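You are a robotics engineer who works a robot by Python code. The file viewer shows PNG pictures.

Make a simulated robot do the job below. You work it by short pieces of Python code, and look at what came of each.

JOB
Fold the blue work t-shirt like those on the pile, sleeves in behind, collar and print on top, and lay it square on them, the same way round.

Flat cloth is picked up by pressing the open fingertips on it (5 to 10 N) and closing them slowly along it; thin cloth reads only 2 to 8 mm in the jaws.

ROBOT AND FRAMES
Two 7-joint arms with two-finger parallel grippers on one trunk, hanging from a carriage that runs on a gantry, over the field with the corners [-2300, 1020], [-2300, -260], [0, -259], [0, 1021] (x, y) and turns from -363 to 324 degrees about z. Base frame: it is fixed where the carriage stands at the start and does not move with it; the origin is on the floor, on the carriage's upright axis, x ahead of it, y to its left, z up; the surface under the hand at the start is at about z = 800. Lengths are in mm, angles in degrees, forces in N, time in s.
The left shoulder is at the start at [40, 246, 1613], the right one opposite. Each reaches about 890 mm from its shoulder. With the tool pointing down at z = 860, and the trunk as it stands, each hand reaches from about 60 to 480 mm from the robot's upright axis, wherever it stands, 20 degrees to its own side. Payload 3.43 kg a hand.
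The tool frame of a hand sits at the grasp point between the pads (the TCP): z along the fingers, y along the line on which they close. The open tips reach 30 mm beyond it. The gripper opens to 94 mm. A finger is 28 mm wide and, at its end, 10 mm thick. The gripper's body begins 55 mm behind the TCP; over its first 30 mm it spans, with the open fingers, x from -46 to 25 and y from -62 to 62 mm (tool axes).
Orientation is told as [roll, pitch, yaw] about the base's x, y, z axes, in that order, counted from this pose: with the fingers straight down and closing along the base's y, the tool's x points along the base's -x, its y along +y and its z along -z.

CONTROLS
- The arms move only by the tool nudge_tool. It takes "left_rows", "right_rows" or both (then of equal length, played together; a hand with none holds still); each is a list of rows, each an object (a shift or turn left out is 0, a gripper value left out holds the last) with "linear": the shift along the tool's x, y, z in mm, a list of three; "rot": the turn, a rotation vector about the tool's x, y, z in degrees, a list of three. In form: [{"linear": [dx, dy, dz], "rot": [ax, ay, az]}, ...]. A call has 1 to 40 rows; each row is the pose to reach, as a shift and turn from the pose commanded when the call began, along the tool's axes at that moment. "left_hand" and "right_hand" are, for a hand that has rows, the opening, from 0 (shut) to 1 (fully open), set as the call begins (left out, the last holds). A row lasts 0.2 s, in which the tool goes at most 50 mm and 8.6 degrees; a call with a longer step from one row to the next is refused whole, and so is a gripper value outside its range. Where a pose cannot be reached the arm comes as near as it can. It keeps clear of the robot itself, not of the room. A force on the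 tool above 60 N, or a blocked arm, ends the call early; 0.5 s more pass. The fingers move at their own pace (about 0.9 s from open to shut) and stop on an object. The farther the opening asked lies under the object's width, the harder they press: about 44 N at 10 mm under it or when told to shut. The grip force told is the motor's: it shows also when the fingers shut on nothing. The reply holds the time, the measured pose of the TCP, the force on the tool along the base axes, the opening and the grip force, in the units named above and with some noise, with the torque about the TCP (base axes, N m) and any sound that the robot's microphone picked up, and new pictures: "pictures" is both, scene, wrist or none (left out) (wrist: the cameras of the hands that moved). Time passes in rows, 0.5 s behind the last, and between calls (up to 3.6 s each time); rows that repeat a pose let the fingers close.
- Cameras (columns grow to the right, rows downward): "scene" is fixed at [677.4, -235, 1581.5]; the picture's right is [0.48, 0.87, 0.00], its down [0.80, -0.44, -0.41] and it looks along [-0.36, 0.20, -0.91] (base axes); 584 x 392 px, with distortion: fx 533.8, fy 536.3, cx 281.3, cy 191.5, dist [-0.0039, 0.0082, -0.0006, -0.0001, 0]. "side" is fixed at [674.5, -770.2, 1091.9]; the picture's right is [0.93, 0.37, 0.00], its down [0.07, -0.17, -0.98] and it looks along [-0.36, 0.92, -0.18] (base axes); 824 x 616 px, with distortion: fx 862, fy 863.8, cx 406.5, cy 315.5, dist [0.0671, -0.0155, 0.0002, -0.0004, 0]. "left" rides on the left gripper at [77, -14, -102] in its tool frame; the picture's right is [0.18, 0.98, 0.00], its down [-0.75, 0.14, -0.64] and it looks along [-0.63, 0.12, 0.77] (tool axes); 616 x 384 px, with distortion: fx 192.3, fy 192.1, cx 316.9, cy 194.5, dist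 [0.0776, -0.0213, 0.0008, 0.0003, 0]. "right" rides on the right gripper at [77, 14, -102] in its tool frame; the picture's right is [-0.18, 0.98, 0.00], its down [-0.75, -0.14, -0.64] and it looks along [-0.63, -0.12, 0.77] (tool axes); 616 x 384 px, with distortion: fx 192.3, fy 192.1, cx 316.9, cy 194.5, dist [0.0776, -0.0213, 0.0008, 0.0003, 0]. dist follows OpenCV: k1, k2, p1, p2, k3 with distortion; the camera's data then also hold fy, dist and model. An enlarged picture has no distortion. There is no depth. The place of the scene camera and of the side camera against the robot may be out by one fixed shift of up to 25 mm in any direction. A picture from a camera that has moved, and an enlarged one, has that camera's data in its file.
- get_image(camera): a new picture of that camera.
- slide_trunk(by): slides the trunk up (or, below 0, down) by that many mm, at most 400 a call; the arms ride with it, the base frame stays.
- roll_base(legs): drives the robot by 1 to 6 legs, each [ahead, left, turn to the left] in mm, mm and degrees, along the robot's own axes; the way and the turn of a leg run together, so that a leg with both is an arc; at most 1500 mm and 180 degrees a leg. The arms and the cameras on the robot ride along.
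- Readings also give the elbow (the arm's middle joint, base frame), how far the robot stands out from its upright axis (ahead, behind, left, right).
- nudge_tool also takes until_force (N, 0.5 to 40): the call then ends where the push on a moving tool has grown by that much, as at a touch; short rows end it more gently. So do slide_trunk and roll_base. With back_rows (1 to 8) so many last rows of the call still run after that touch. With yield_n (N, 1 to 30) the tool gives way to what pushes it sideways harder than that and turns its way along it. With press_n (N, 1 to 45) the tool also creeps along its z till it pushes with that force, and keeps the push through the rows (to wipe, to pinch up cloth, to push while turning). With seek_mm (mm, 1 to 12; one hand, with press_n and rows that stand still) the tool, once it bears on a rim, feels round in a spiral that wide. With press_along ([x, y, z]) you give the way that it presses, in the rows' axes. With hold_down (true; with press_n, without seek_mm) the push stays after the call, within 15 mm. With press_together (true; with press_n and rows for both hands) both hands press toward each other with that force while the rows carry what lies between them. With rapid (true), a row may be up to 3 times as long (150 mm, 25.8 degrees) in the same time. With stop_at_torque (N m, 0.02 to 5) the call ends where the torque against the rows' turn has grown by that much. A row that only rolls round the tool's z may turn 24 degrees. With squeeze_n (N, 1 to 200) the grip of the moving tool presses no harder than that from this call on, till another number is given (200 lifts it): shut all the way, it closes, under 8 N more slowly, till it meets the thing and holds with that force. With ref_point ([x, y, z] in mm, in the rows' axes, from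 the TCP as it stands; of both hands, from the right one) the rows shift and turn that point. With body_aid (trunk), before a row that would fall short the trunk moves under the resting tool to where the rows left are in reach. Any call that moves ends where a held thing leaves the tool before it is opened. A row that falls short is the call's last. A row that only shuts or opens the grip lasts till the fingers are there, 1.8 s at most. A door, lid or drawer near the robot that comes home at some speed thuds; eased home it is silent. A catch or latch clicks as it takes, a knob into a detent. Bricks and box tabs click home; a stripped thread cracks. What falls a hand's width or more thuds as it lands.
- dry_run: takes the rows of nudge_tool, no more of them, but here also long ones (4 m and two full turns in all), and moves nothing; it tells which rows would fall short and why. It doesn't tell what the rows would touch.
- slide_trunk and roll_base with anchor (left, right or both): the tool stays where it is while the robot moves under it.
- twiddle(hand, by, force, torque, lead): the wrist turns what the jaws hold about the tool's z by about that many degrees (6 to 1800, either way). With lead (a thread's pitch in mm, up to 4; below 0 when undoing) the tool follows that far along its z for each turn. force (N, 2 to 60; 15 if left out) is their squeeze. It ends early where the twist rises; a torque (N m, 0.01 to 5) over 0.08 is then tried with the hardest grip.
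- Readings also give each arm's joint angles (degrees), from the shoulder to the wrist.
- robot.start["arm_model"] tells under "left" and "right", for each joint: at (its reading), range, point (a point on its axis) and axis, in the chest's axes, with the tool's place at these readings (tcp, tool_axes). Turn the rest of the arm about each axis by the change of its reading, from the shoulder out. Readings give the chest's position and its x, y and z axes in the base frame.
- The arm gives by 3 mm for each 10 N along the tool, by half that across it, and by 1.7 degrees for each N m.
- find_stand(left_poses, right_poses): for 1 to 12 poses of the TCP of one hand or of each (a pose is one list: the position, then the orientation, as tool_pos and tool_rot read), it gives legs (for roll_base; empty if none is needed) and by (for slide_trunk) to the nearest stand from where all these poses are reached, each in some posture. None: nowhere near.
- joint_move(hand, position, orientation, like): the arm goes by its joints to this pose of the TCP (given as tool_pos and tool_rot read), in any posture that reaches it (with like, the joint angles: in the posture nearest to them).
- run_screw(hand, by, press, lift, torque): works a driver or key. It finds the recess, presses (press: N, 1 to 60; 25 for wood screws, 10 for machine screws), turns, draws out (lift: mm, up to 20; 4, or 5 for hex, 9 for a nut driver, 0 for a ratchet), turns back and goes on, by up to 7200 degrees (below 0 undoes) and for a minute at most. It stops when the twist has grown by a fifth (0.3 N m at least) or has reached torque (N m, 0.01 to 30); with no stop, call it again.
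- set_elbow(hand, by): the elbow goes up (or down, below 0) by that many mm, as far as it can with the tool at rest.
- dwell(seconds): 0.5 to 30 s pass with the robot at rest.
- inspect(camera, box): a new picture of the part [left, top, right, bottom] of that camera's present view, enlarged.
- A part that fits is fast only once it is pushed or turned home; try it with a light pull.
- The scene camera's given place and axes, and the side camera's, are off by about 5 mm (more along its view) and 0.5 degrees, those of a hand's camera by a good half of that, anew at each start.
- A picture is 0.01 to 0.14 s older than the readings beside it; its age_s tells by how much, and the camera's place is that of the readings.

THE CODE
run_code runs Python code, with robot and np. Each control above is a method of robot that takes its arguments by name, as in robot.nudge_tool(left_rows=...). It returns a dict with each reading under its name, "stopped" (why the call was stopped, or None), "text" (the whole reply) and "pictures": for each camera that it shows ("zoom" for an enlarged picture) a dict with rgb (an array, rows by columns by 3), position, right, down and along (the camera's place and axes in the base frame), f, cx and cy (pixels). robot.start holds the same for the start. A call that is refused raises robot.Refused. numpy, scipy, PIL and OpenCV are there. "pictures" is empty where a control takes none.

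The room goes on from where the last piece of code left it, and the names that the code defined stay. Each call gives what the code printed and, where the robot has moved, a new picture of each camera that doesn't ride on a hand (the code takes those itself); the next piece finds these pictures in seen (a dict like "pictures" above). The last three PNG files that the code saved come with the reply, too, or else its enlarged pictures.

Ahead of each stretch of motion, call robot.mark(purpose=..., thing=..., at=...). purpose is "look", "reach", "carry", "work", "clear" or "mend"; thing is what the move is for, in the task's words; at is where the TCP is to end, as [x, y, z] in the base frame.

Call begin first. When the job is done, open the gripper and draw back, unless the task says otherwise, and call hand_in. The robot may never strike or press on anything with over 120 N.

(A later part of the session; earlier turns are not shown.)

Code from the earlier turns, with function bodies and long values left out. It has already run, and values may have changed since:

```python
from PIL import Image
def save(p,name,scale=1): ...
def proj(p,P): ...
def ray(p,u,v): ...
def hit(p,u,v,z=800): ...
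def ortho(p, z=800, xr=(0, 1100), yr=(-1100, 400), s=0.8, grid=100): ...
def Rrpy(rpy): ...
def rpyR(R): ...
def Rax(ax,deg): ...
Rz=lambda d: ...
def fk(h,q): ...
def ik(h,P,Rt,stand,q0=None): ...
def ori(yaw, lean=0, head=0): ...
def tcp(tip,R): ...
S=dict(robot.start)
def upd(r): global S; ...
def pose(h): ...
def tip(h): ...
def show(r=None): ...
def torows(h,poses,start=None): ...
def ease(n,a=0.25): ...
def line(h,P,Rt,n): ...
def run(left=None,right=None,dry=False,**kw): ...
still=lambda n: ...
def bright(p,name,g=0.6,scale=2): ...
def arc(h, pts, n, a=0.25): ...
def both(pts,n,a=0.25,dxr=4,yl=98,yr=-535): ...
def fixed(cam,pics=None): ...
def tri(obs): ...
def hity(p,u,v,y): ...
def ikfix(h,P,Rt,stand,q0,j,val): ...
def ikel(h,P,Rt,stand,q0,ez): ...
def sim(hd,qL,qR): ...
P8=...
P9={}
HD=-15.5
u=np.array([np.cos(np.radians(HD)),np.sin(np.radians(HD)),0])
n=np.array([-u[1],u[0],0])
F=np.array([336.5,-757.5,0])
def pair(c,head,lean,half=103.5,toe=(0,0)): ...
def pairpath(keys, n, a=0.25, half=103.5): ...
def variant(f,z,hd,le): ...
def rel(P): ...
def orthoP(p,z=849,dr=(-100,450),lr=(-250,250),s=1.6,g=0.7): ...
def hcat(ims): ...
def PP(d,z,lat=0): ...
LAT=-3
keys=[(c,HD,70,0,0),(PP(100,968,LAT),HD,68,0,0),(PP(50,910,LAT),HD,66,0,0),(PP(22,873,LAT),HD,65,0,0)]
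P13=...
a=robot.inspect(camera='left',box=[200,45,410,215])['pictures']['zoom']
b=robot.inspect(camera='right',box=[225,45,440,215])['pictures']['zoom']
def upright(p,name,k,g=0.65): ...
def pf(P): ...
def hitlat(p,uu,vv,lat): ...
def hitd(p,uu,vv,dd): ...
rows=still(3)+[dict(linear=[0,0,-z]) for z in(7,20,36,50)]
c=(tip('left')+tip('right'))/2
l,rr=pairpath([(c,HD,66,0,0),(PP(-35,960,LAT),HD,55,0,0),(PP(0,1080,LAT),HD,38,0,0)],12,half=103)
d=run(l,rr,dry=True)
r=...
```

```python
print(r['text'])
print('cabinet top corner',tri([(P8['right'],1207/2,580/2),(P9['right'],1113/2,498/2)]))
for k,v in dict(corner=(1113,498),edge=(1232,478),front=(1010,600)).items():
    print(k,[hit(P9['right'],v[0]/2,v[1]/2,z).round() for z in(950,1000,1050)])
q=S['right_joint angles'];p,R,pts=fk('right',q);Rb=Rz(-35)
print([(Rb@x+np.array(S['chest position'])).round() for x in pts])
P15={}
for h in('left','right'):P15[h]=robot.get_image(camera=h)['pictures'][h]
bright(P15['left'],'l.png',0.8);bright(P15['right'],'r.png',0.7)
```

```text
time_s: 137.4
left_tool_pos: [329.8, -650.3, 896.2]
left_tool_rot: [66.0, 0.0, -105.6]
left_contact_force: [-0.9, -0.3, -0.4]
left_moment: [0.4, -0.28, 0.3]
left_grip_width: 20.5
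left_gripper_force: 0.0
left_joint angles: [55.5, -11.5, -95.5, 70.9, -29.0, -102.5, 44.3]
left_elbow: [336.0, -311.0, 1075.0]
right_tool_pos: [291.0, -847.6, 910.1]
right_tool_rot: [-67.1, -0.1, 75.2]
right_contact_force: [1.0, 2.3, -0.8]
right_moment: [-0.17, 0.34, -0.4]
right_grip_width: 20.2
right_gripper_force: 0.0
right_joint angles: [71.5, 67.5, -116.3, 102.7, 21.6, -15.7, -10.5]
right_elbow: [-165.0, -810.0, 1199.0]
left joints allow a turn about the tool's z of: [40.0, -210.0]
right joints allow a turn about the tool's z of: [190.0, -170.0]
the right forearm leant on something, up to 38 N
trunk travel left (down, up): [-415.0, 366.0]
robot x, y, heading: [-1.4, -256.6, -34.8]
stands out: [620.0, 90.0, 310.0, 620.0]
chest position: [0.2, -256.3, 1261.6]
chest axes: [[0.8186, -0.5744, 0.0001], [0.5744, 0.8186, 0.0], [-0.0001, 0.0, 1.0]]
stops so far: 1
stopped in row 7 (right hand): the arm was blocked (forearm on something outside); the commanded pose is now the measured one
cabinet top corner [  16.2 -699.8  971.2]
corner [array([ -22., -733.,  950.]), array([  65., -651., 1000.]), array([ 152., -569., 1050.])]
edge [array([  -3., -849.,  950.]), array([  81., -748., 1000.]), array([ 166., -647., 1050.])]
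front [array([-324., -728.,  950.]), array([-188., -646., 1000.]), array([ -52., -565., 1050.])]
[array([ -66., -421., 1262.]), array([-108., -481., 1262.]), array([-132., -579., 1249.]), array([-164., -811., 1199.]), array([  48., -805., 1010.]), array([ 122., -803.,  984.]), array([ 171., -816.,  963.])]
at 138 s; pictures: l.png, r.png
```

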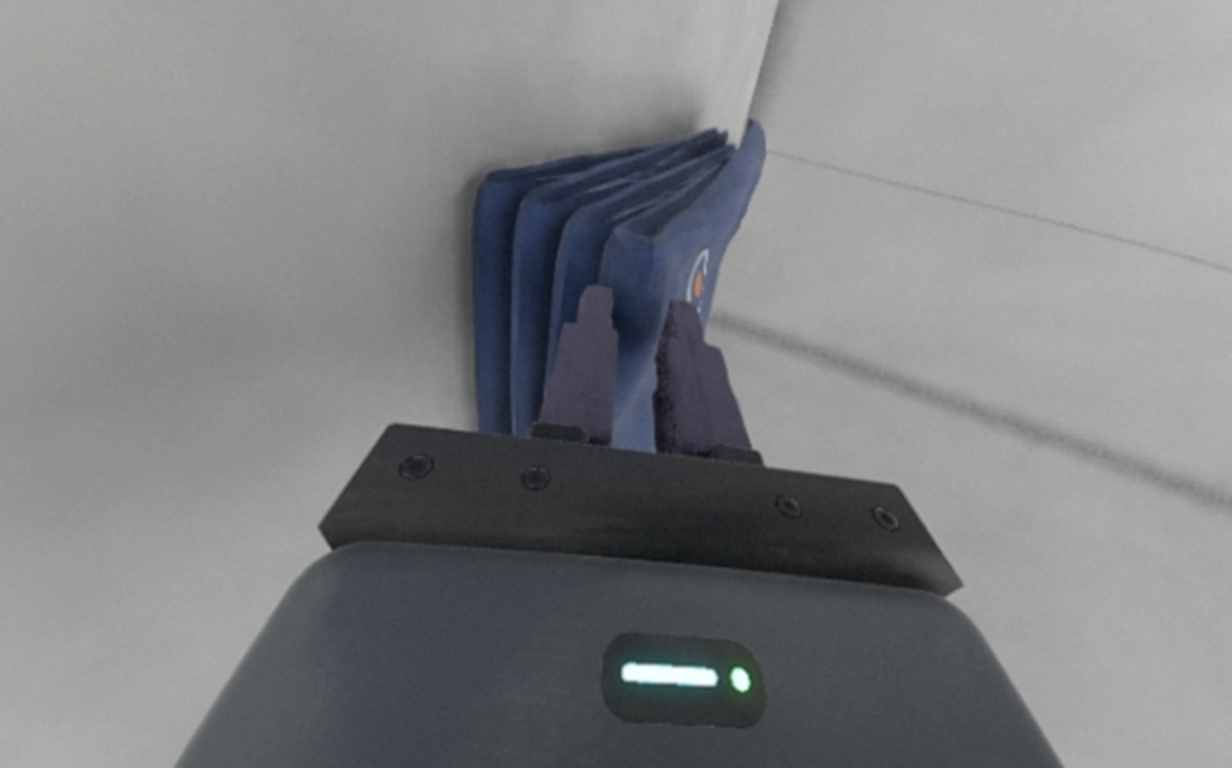

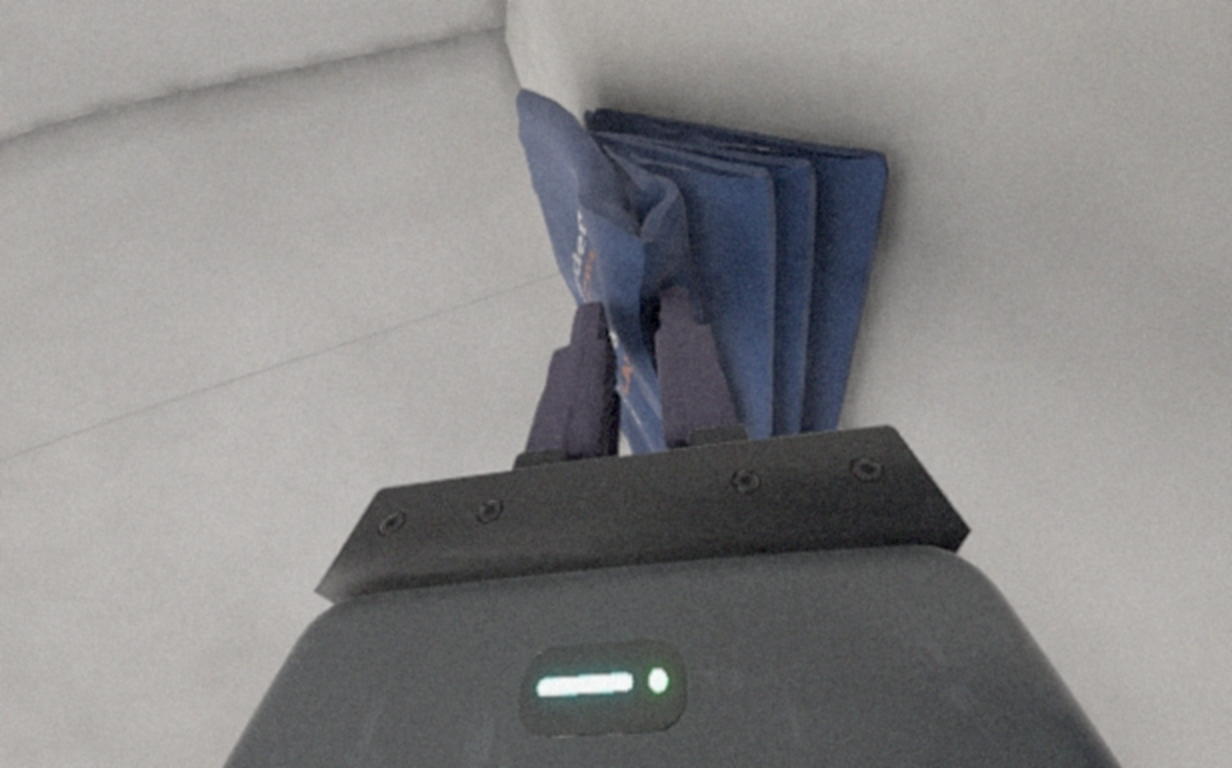

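```python
a=robot.inspect(camera='left',box=[220,45,410,230])['pictures']['zoom']
b=robot.inspect(camera='right',box=[235,35,455,230])['pictures']['zoom']
upright(a,'z1.png',1);upright(b,'z2.png',-1)
tl=pf(tip('left'));tr=pf(tip('right'));print(tl,tr)
rr=arc('right',[(PP(3,886,-106),ori(HD+90,55,HD)),(PP(-18,884,-106),ori(HD+90,47,HD)),(PP(-38,900,-106),ori(HD+90,42,HD))],10)
l=arc('left',[(PP(-18,888,100),ori(HD-90,63,HD)),(PP(-30,897,100),ori(HD-90,58,HD))],10)
d=run(l,rr,dry=True)
q=np.array(S['right_joint angles'])
for p,R in rr[::3]:
    q,e,a_,el=ik('right',p,R,(0,-256.4,-35,1261.6),q);pts=fk('right',q)[2];print([(Rb@x+np.array(S['chest position'])).round() for x in pts[3:6]])
```

```text
[ -7.7 101.5 884. ] [  7.9 -98.6 898.4]
every row is in reach
[array([-164., -811., 1201.]), array([  50., -807., 1014.]), array([ 124., -804.,  987.])]
[array([-164., -814., 1222.]), array([  74., -820., 1065.]), array([ 138., -813., 1020.])]
[array([-173., -814., 1234.]), array([  77., -821., 1097.]), array([ 133., -811., 1043.])]
[array([-180., -813., 1242.]), array([  77., -820., 1120.]), array([ 130., -810., 1063.])]
at 138 s; pictures: scene, side, z1.png, z2.png
```

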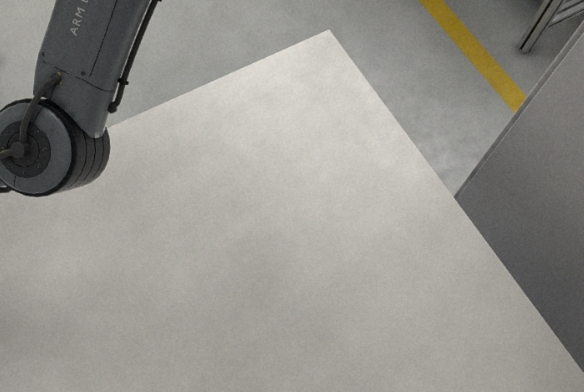

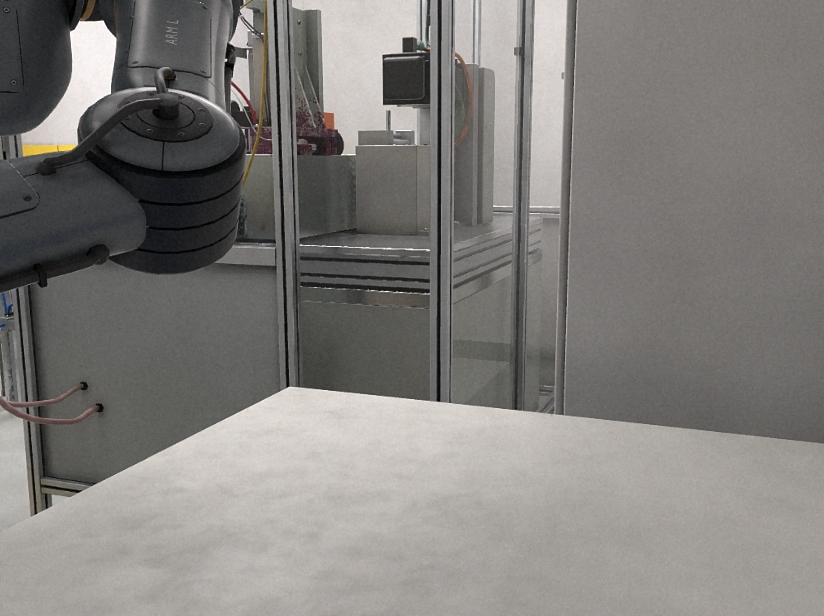

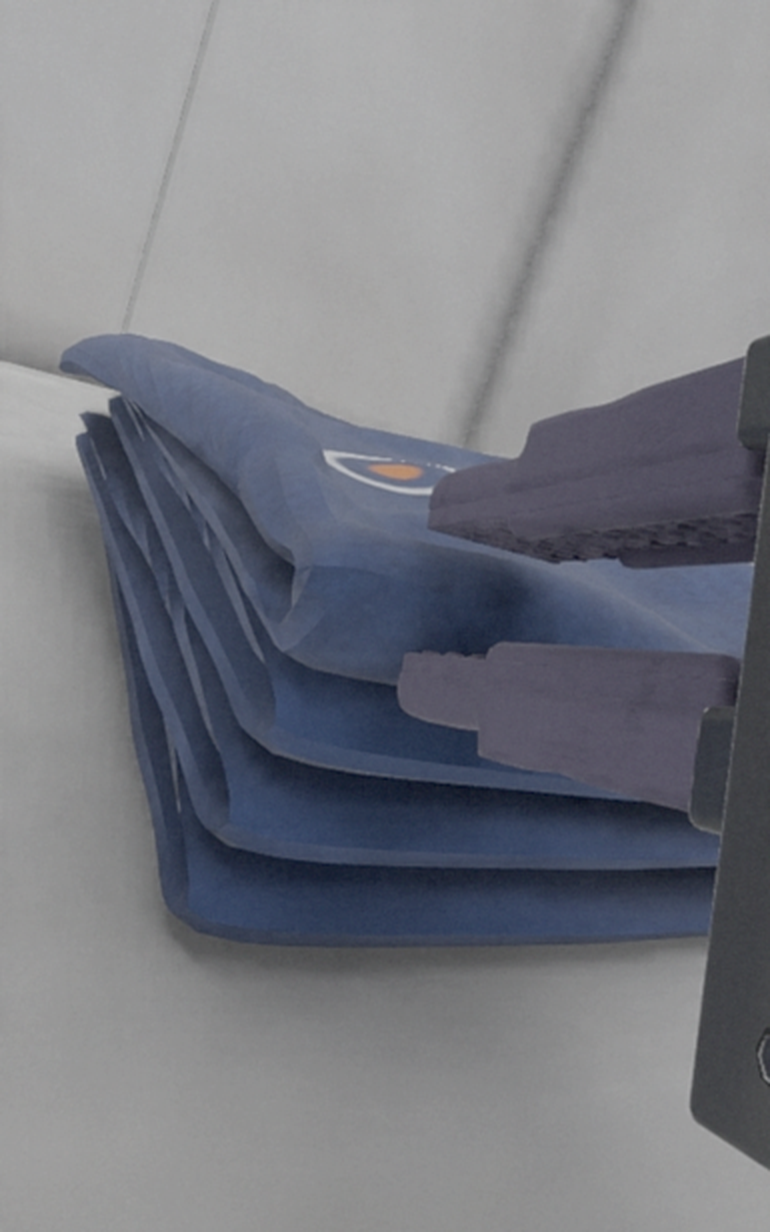

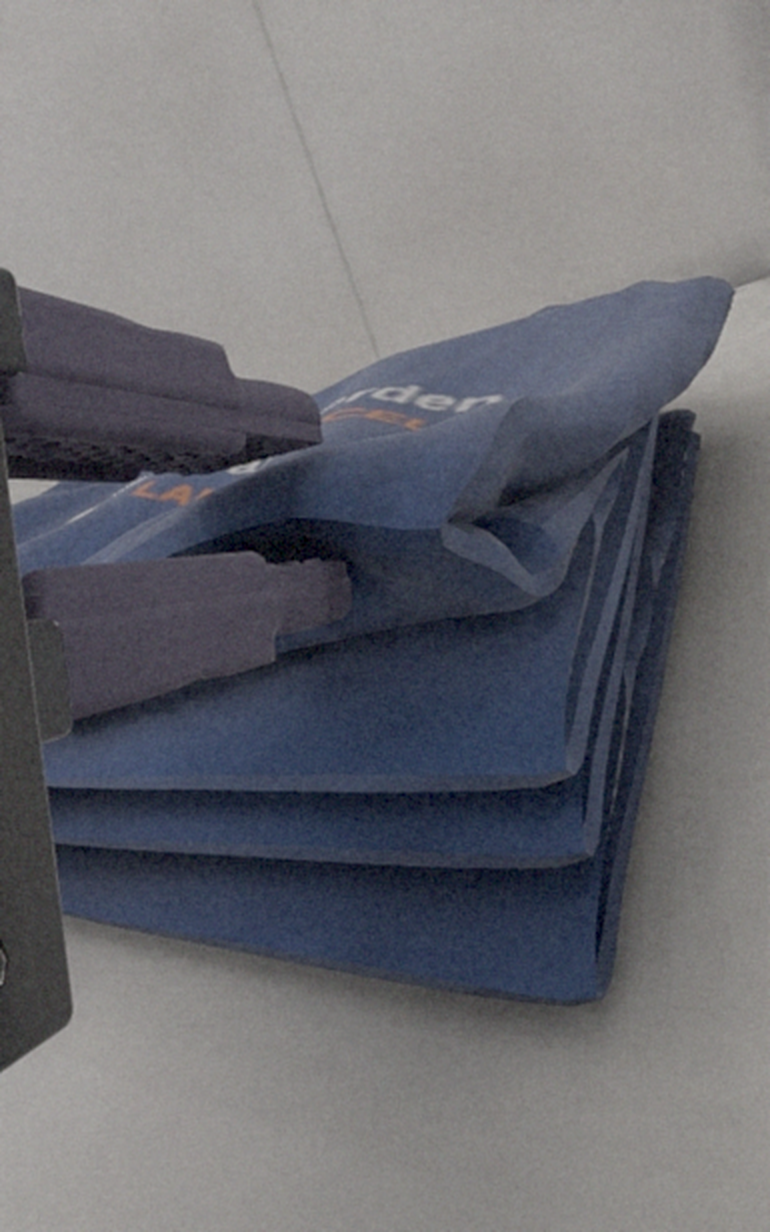

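```python
robot.mark(purpose='mend',thing='right hand out of the fold, forearm away from the drawer cabinet',at=PP(-58,922,-100).tolist())
rr=arc('right',[(PP(0,888,-99),ori(HD+90,55,HD)),(PP(-20,884,-100),ori(HD+90,47,HD)),(PP(-38,900,-100),ori(HD+90,42,HD))],10)
l=arc('left',[(PP(-18,888,101),ori(HD-90,63,HD)),(PP(-30,897,101),ori(HD-90,58,HD))],10)
r=run(l,rr);show()
if not S['stopped']:
    robot.mark(purpose='clear',thing='folded blue t-shirt on the pile',at=PP(-55,1160).tolist())
    r=upd(robot.slide_trunk(by=240));show()
    P16={}
    for h in('left','right'):P16[h]=robot.get_image(camera=h)['pictures'][h]
    bright(P16['left'],'l.png',0.8);bright(P16['right'],'r.png',0.7)
    hcat([orthoP(P16['left'],z=865,s=1.3),orthoP(P16['right'],z=865,s=1.3)]).save('o1.png')
```

```text
t 139.8 stopped None base [-0.1, -255.9, -35.1] chest [0.3, -256.3, 1261.6]
  left tcp [310.3, -644.6, 912.2] tip [ 334.8 -651.5  896.3] rot [58.1, 0.1, -105.7] F [-0.4, -0.8, -0.7] w 20.5 gF 0.1 q [  51.  -10.  -86.   77.  -31. -105.   38.] el [332.0, -298.0, 1055.0]
  right tcp [254.2, -838.8, 922.0] tip [ 273.5 -844.2  899.7] rot [-42.0, -0.1, 74.4] F [-0.8, 0.0, -0.4] w 20.2 gF 0.1 q [  85.   72. -111.  110.  -23.  -19.    6.] el [-180.0, -813.0, 1239.0]
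t 143.4 stopped None base [-0.1, -255.8, -35.1] chest [0.2, -256.2, 1501.5]
  left tcp [309.7, -644.8, 1152.3] tip [ 334.2 -651.7 1136.4] rot [58.1, 0.1, -105.7] F [-0.8, -0.1, -2.3] w 20.5 gF 0.0 q [  51.  -10.  -86.   77.  -31. -105.   38.] el [331.0, -298.0, 1295.0]
  right tcp [254.1, -838.5, 1161.7] tip [ 273.4 -843.9 1139.4] rot [-42.0, -0.1, 74.4] F [1.1, 0.3, 0.9] w 20.2 gF 0.0 q [  87.   72. -113.  110.  -23.  -19.    6.] el [-178.0, -813.0, 1482.0]
at 143 s; pictures: scene, side, l.png, r.png, o1.png
```

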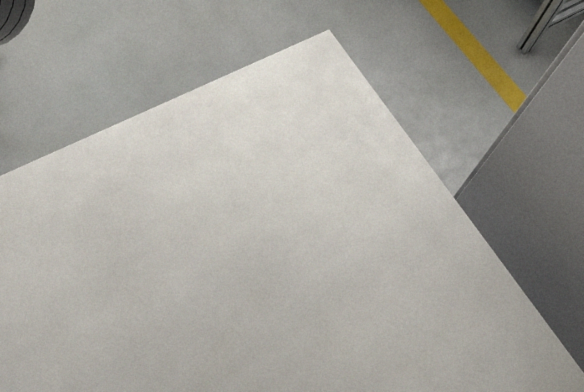

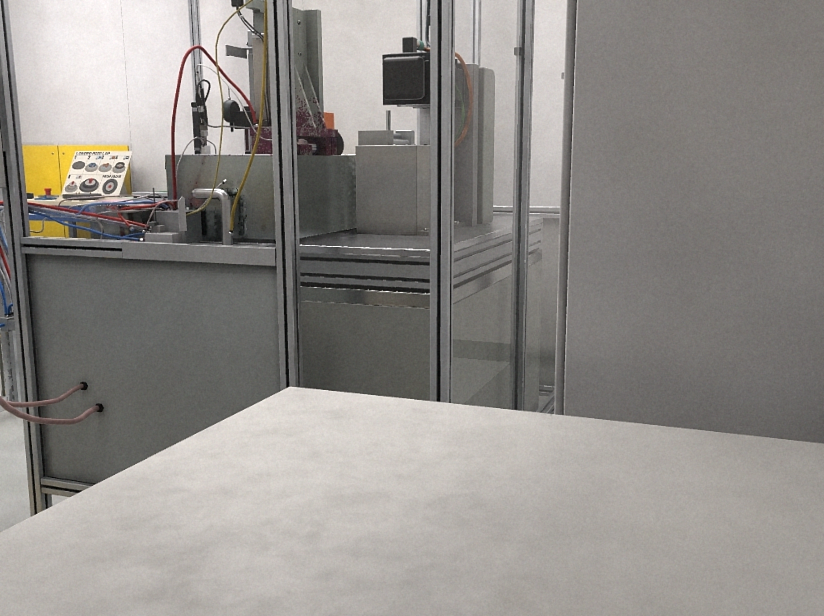

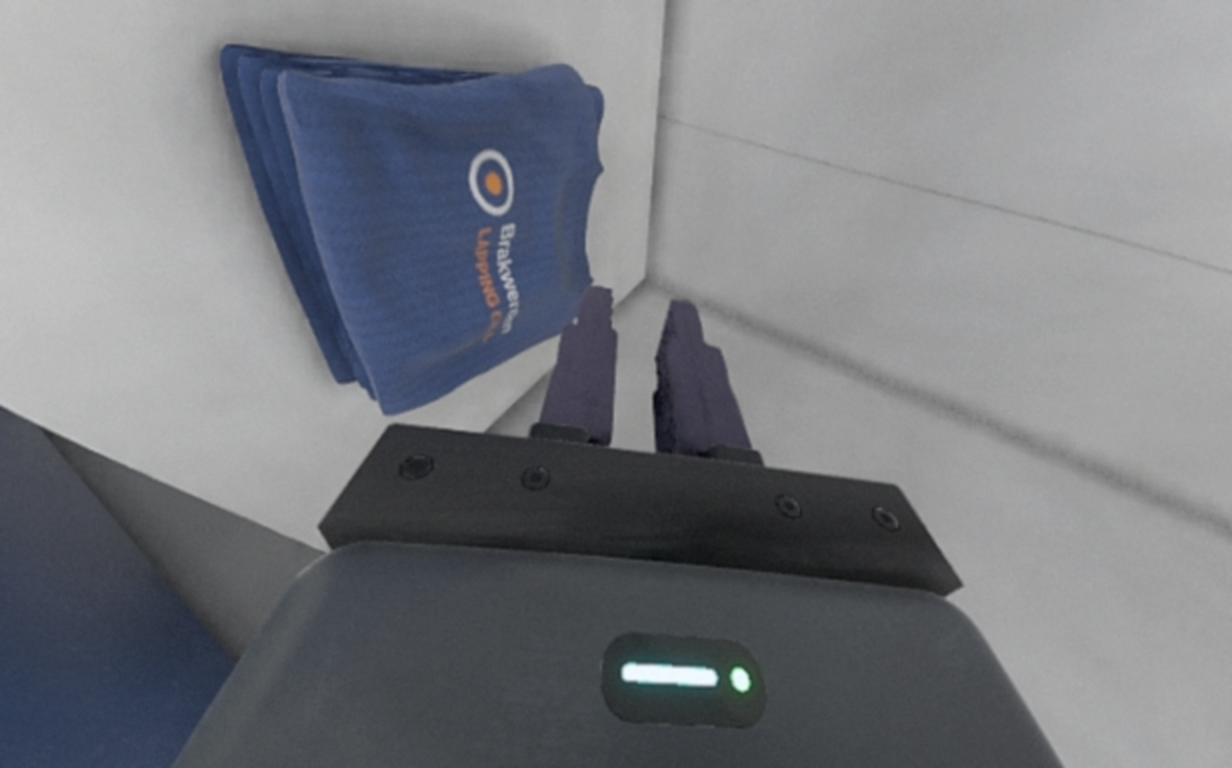

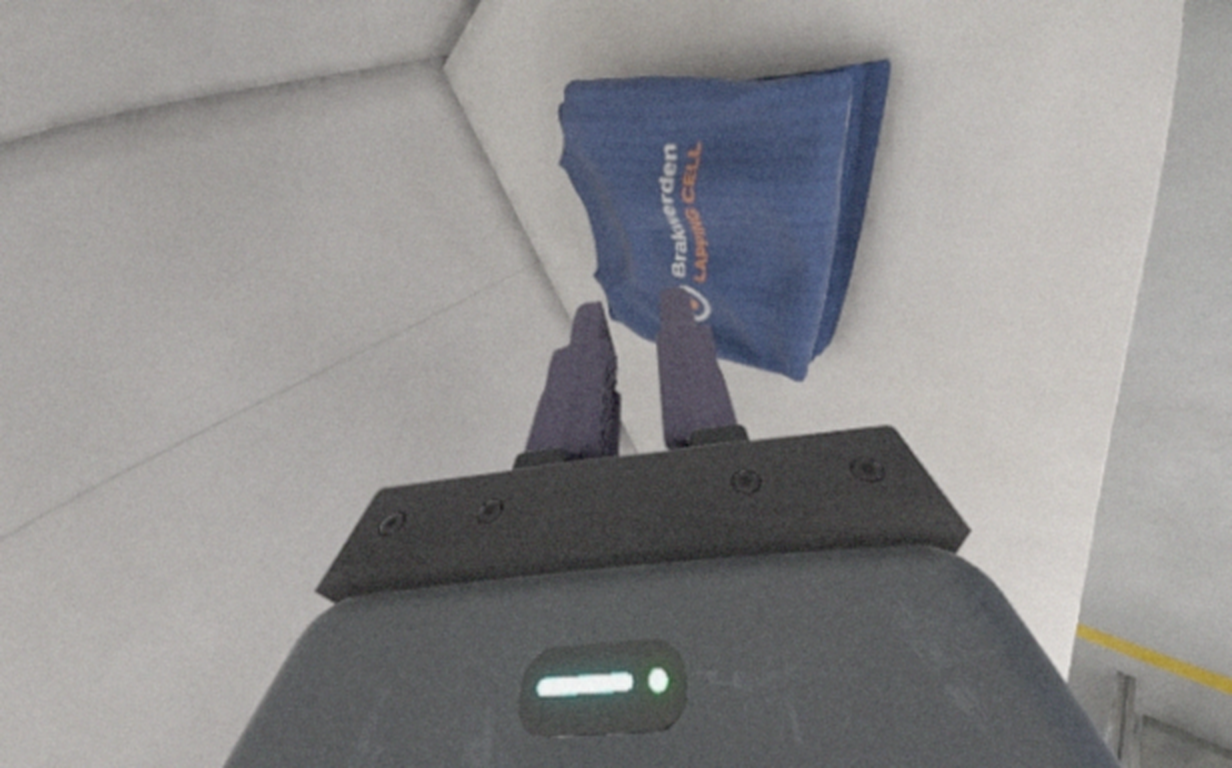

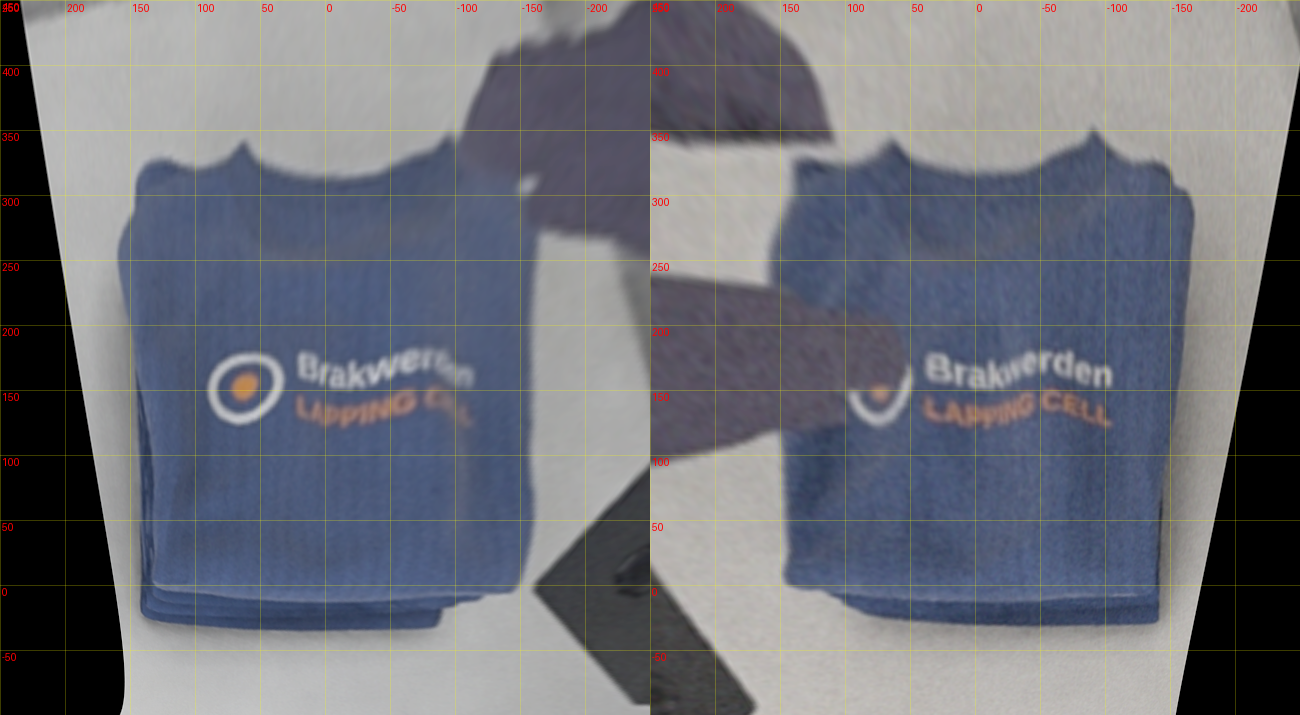

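```python
ZL=robot.inspect(camera='left',box=[95,10,325,220])['pictures']['zoom']
ZR=robot.inspect(camera='right',box=[260,15,465,205])['pictures']['zoom']
upright(ZL,'z1.png',1);upright(ZR,'z2.png',-1)
hcat([orthoP(ZL,z=868,s=1.7,dr=(-100,400),lr=(-200,200)),orthoP(ZR,z=868,s=1.7,dr=(-100,400),lr=(-200,200))]).save('o1.png')
for k,a_,b_ in[('near left',(283,73),(803,379)),('near right',(388,413),(851,68)),('collar L',(603,168),(595,274)),('collar R',(592,283),(560,163)),('logo',(493,183),(696,304)),('far left',(600,92),(611,319))]:
    print(k,pf(tri([(P16['left'],a_[0]/2,a_[1]/2),(P16['right'],b_[0]/2,b_[1]/2)])))
```

```text
near left [ -4.2 132.6 875.8]
near right [  -5.7 -139.9  870.4]
collar L [340.4  63.  863.3]
collar R [333.1 -93.7 874.2]
logo [137.9  66.  876.8]
far left [324.9 140.3 862.6]
at 143 s; pictures: z1.png, z2.png, o1.png
```

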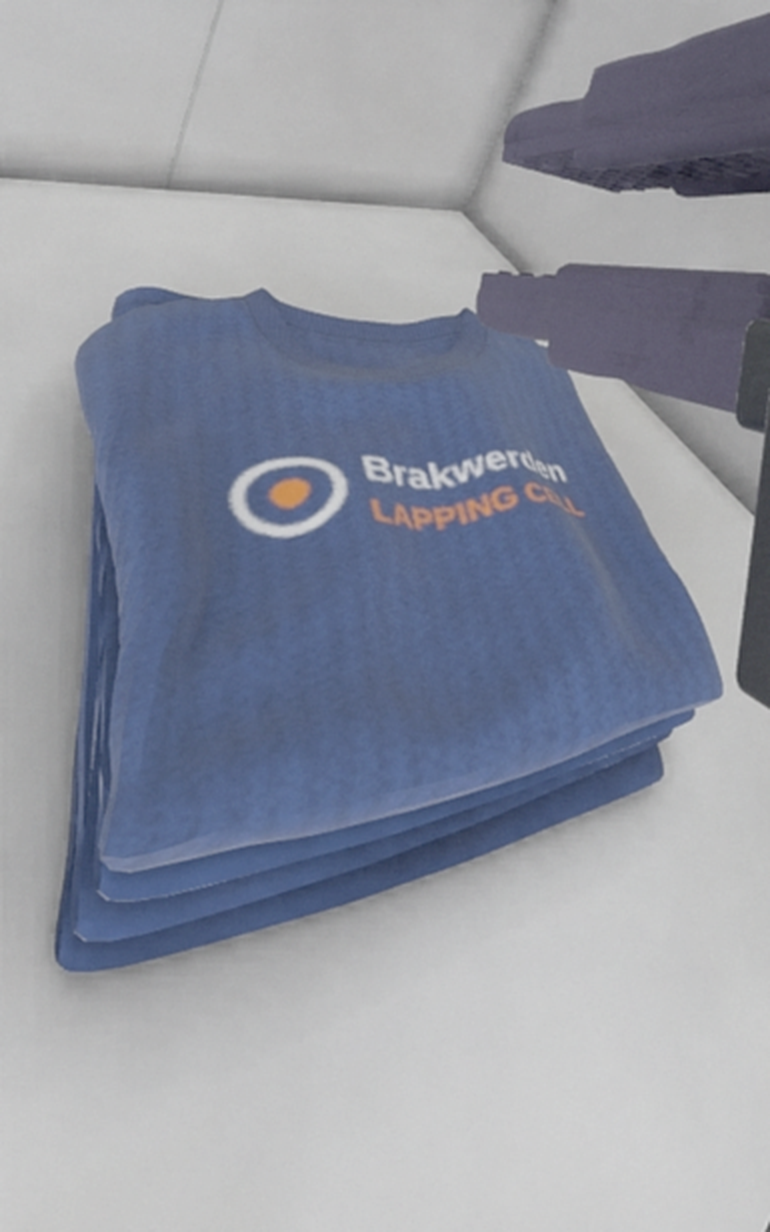

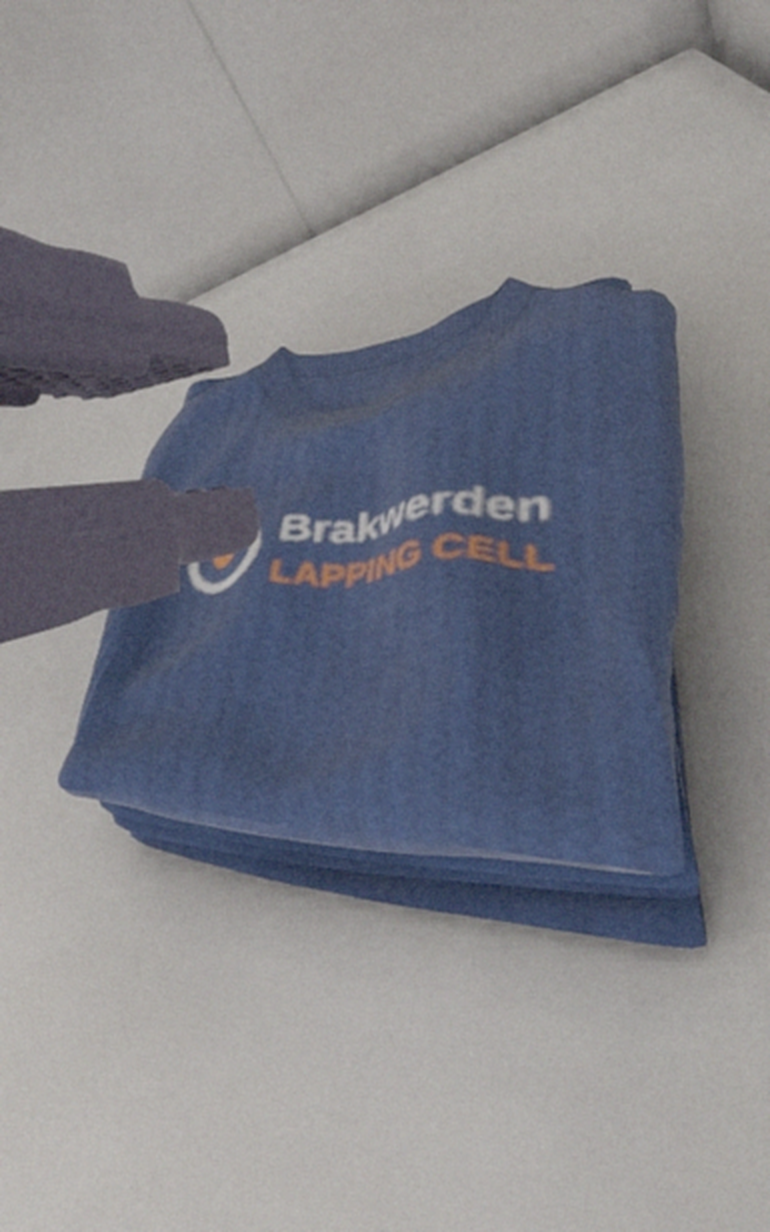

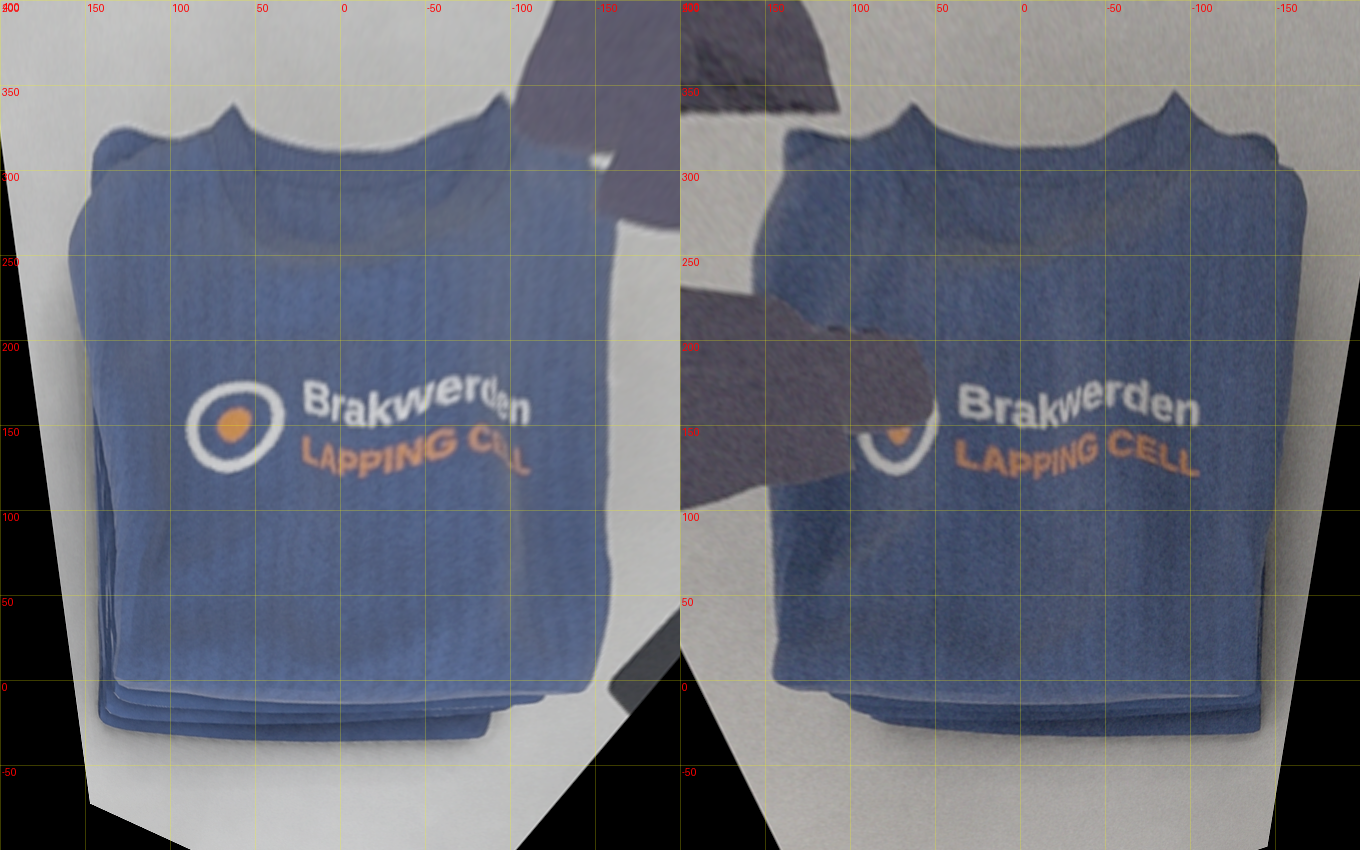

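```python
robot.mark(purpose='clear',thing='hands clear of the pile',at=(np.array(S['left_tool_pos'])+[0,0,40]).tolist())
l=line('left',np.array(S['left_tool_pos'])+[0,0,40],pose('left')[1],5);rr=line('right',np.array(S['right_tool_pos'])+[0,0,40],pose('right')[1],5)
d=run(l,rr,dry=True)
if 'every row' in d['text']:
    r=run(l,rr,left_hand=1,right_hand=1,pictures='wrist');show()
    bright(r['pictures']['left'],'l.png',0.8);bright(r['pictures']['right'],'r.png',0.7)
    hcat([orthoP(r['pictures']['left'],z=868,s=1.3),orthoP(r['pictures']['right'],z=868,s=1.3)]).save('o1.png')
```

```text
every row is in reach
t 144.9 stopped None base [-0.1, -255.8, -35.1] chest [0.1, -256.2, 1501.5]
  left tcp [310.6, -644.3, 1192.3] tip [ 335.1 -651.2 1176.4] rot [58.1, 0.1, -105.7] F [-1.6, -0.2, -2.3] w 93.3 gF 0.0 q [  50.  -10.  -80.   82.  -32. -109.   34.] el [334.0, -296.0, 1296.0]
  right tcp [254.0, -837.8, 1202.3] tip [ 273.3 -843.2 1180. ] rot [-42.0, -0.1, 74.4] F [-0.7, 0.8, -0.2] w 94.0 gF 0.0 q [  91.   74. -110.  114.  -30.  -18.    9.] el [-190.0, -811.0, 1492.0]
at 145 s; pictures: scene, side, l.png, r.png, o1.png
```

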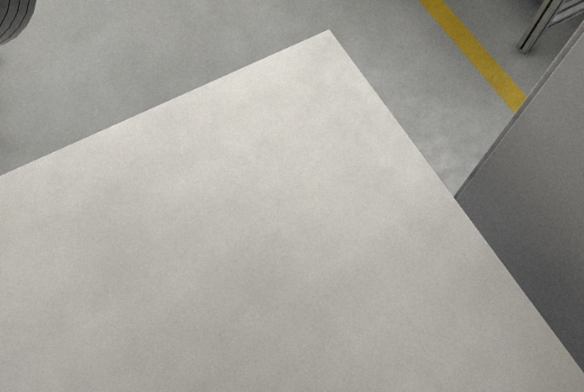

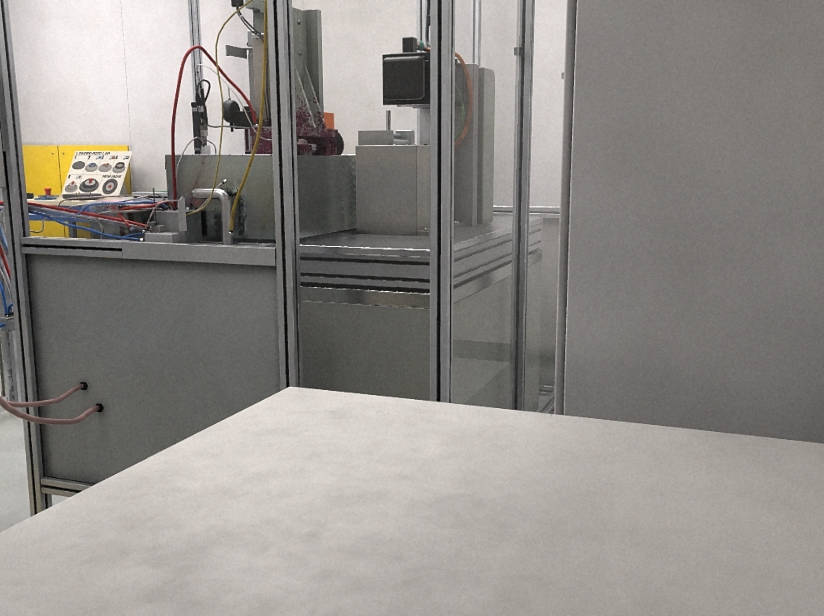

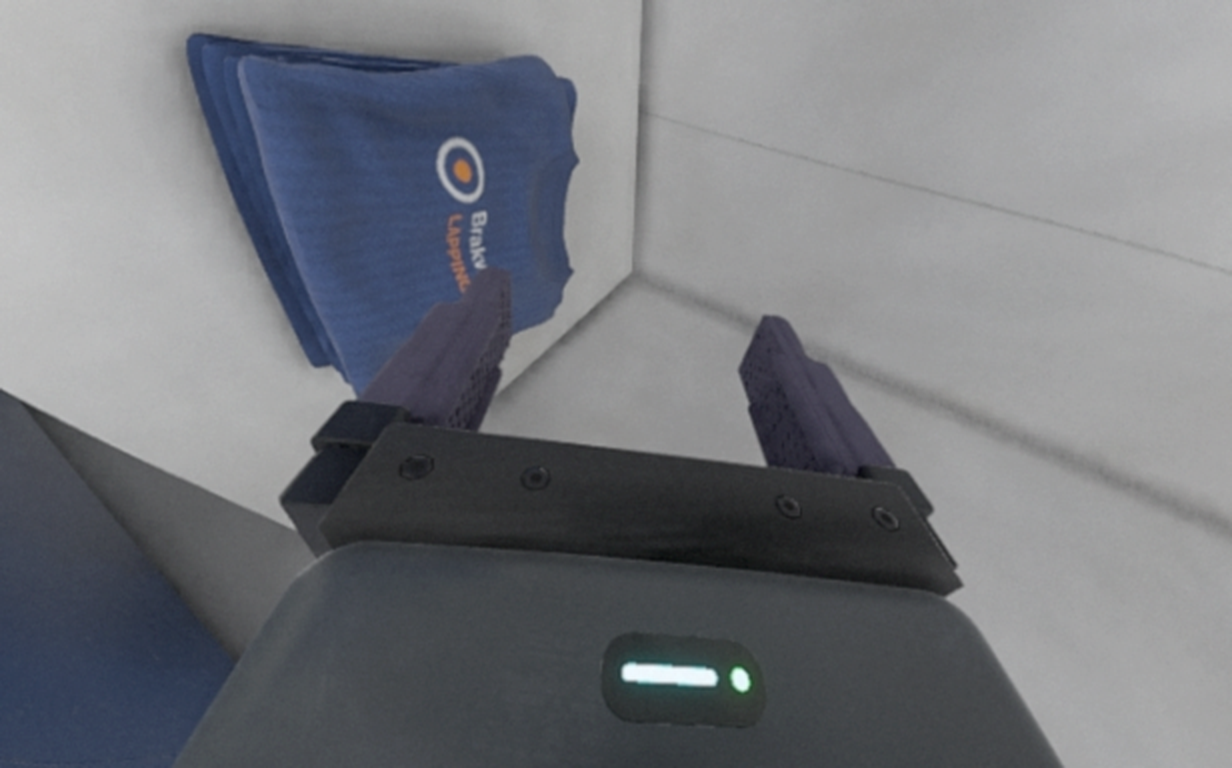

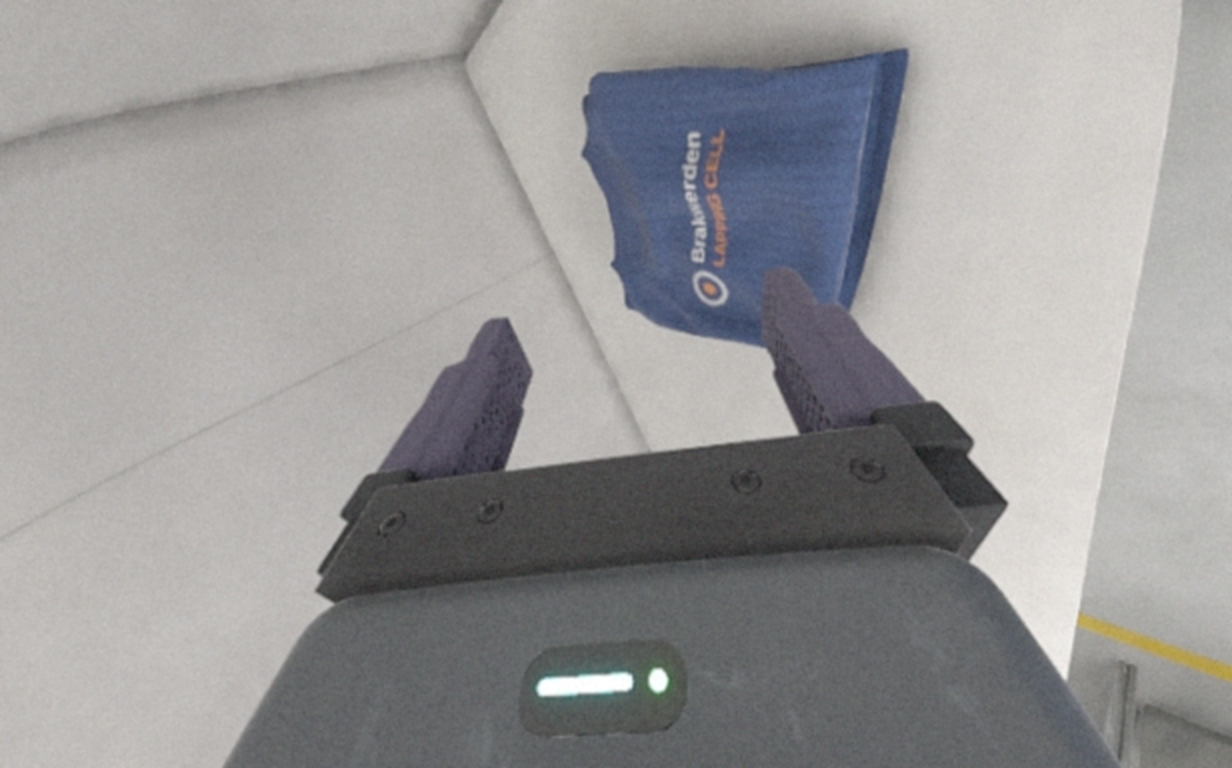

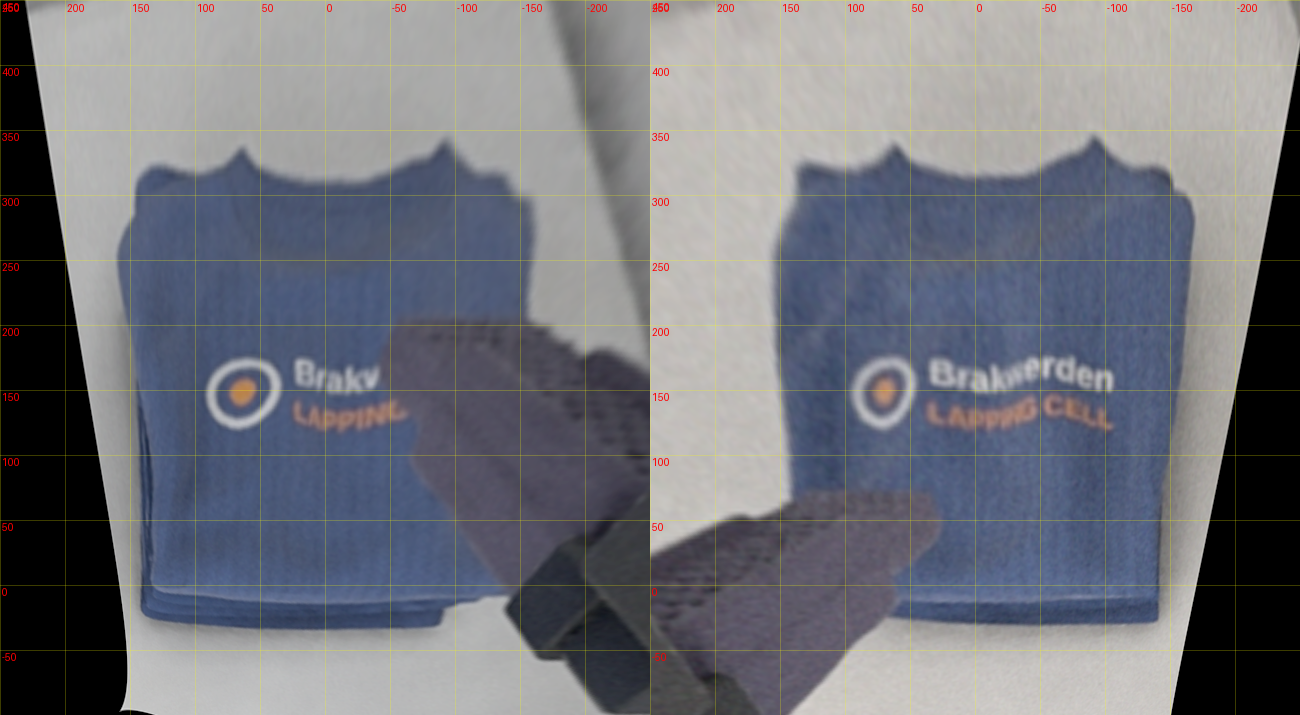

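Request:
hand_in()

```text
Handed in.
```

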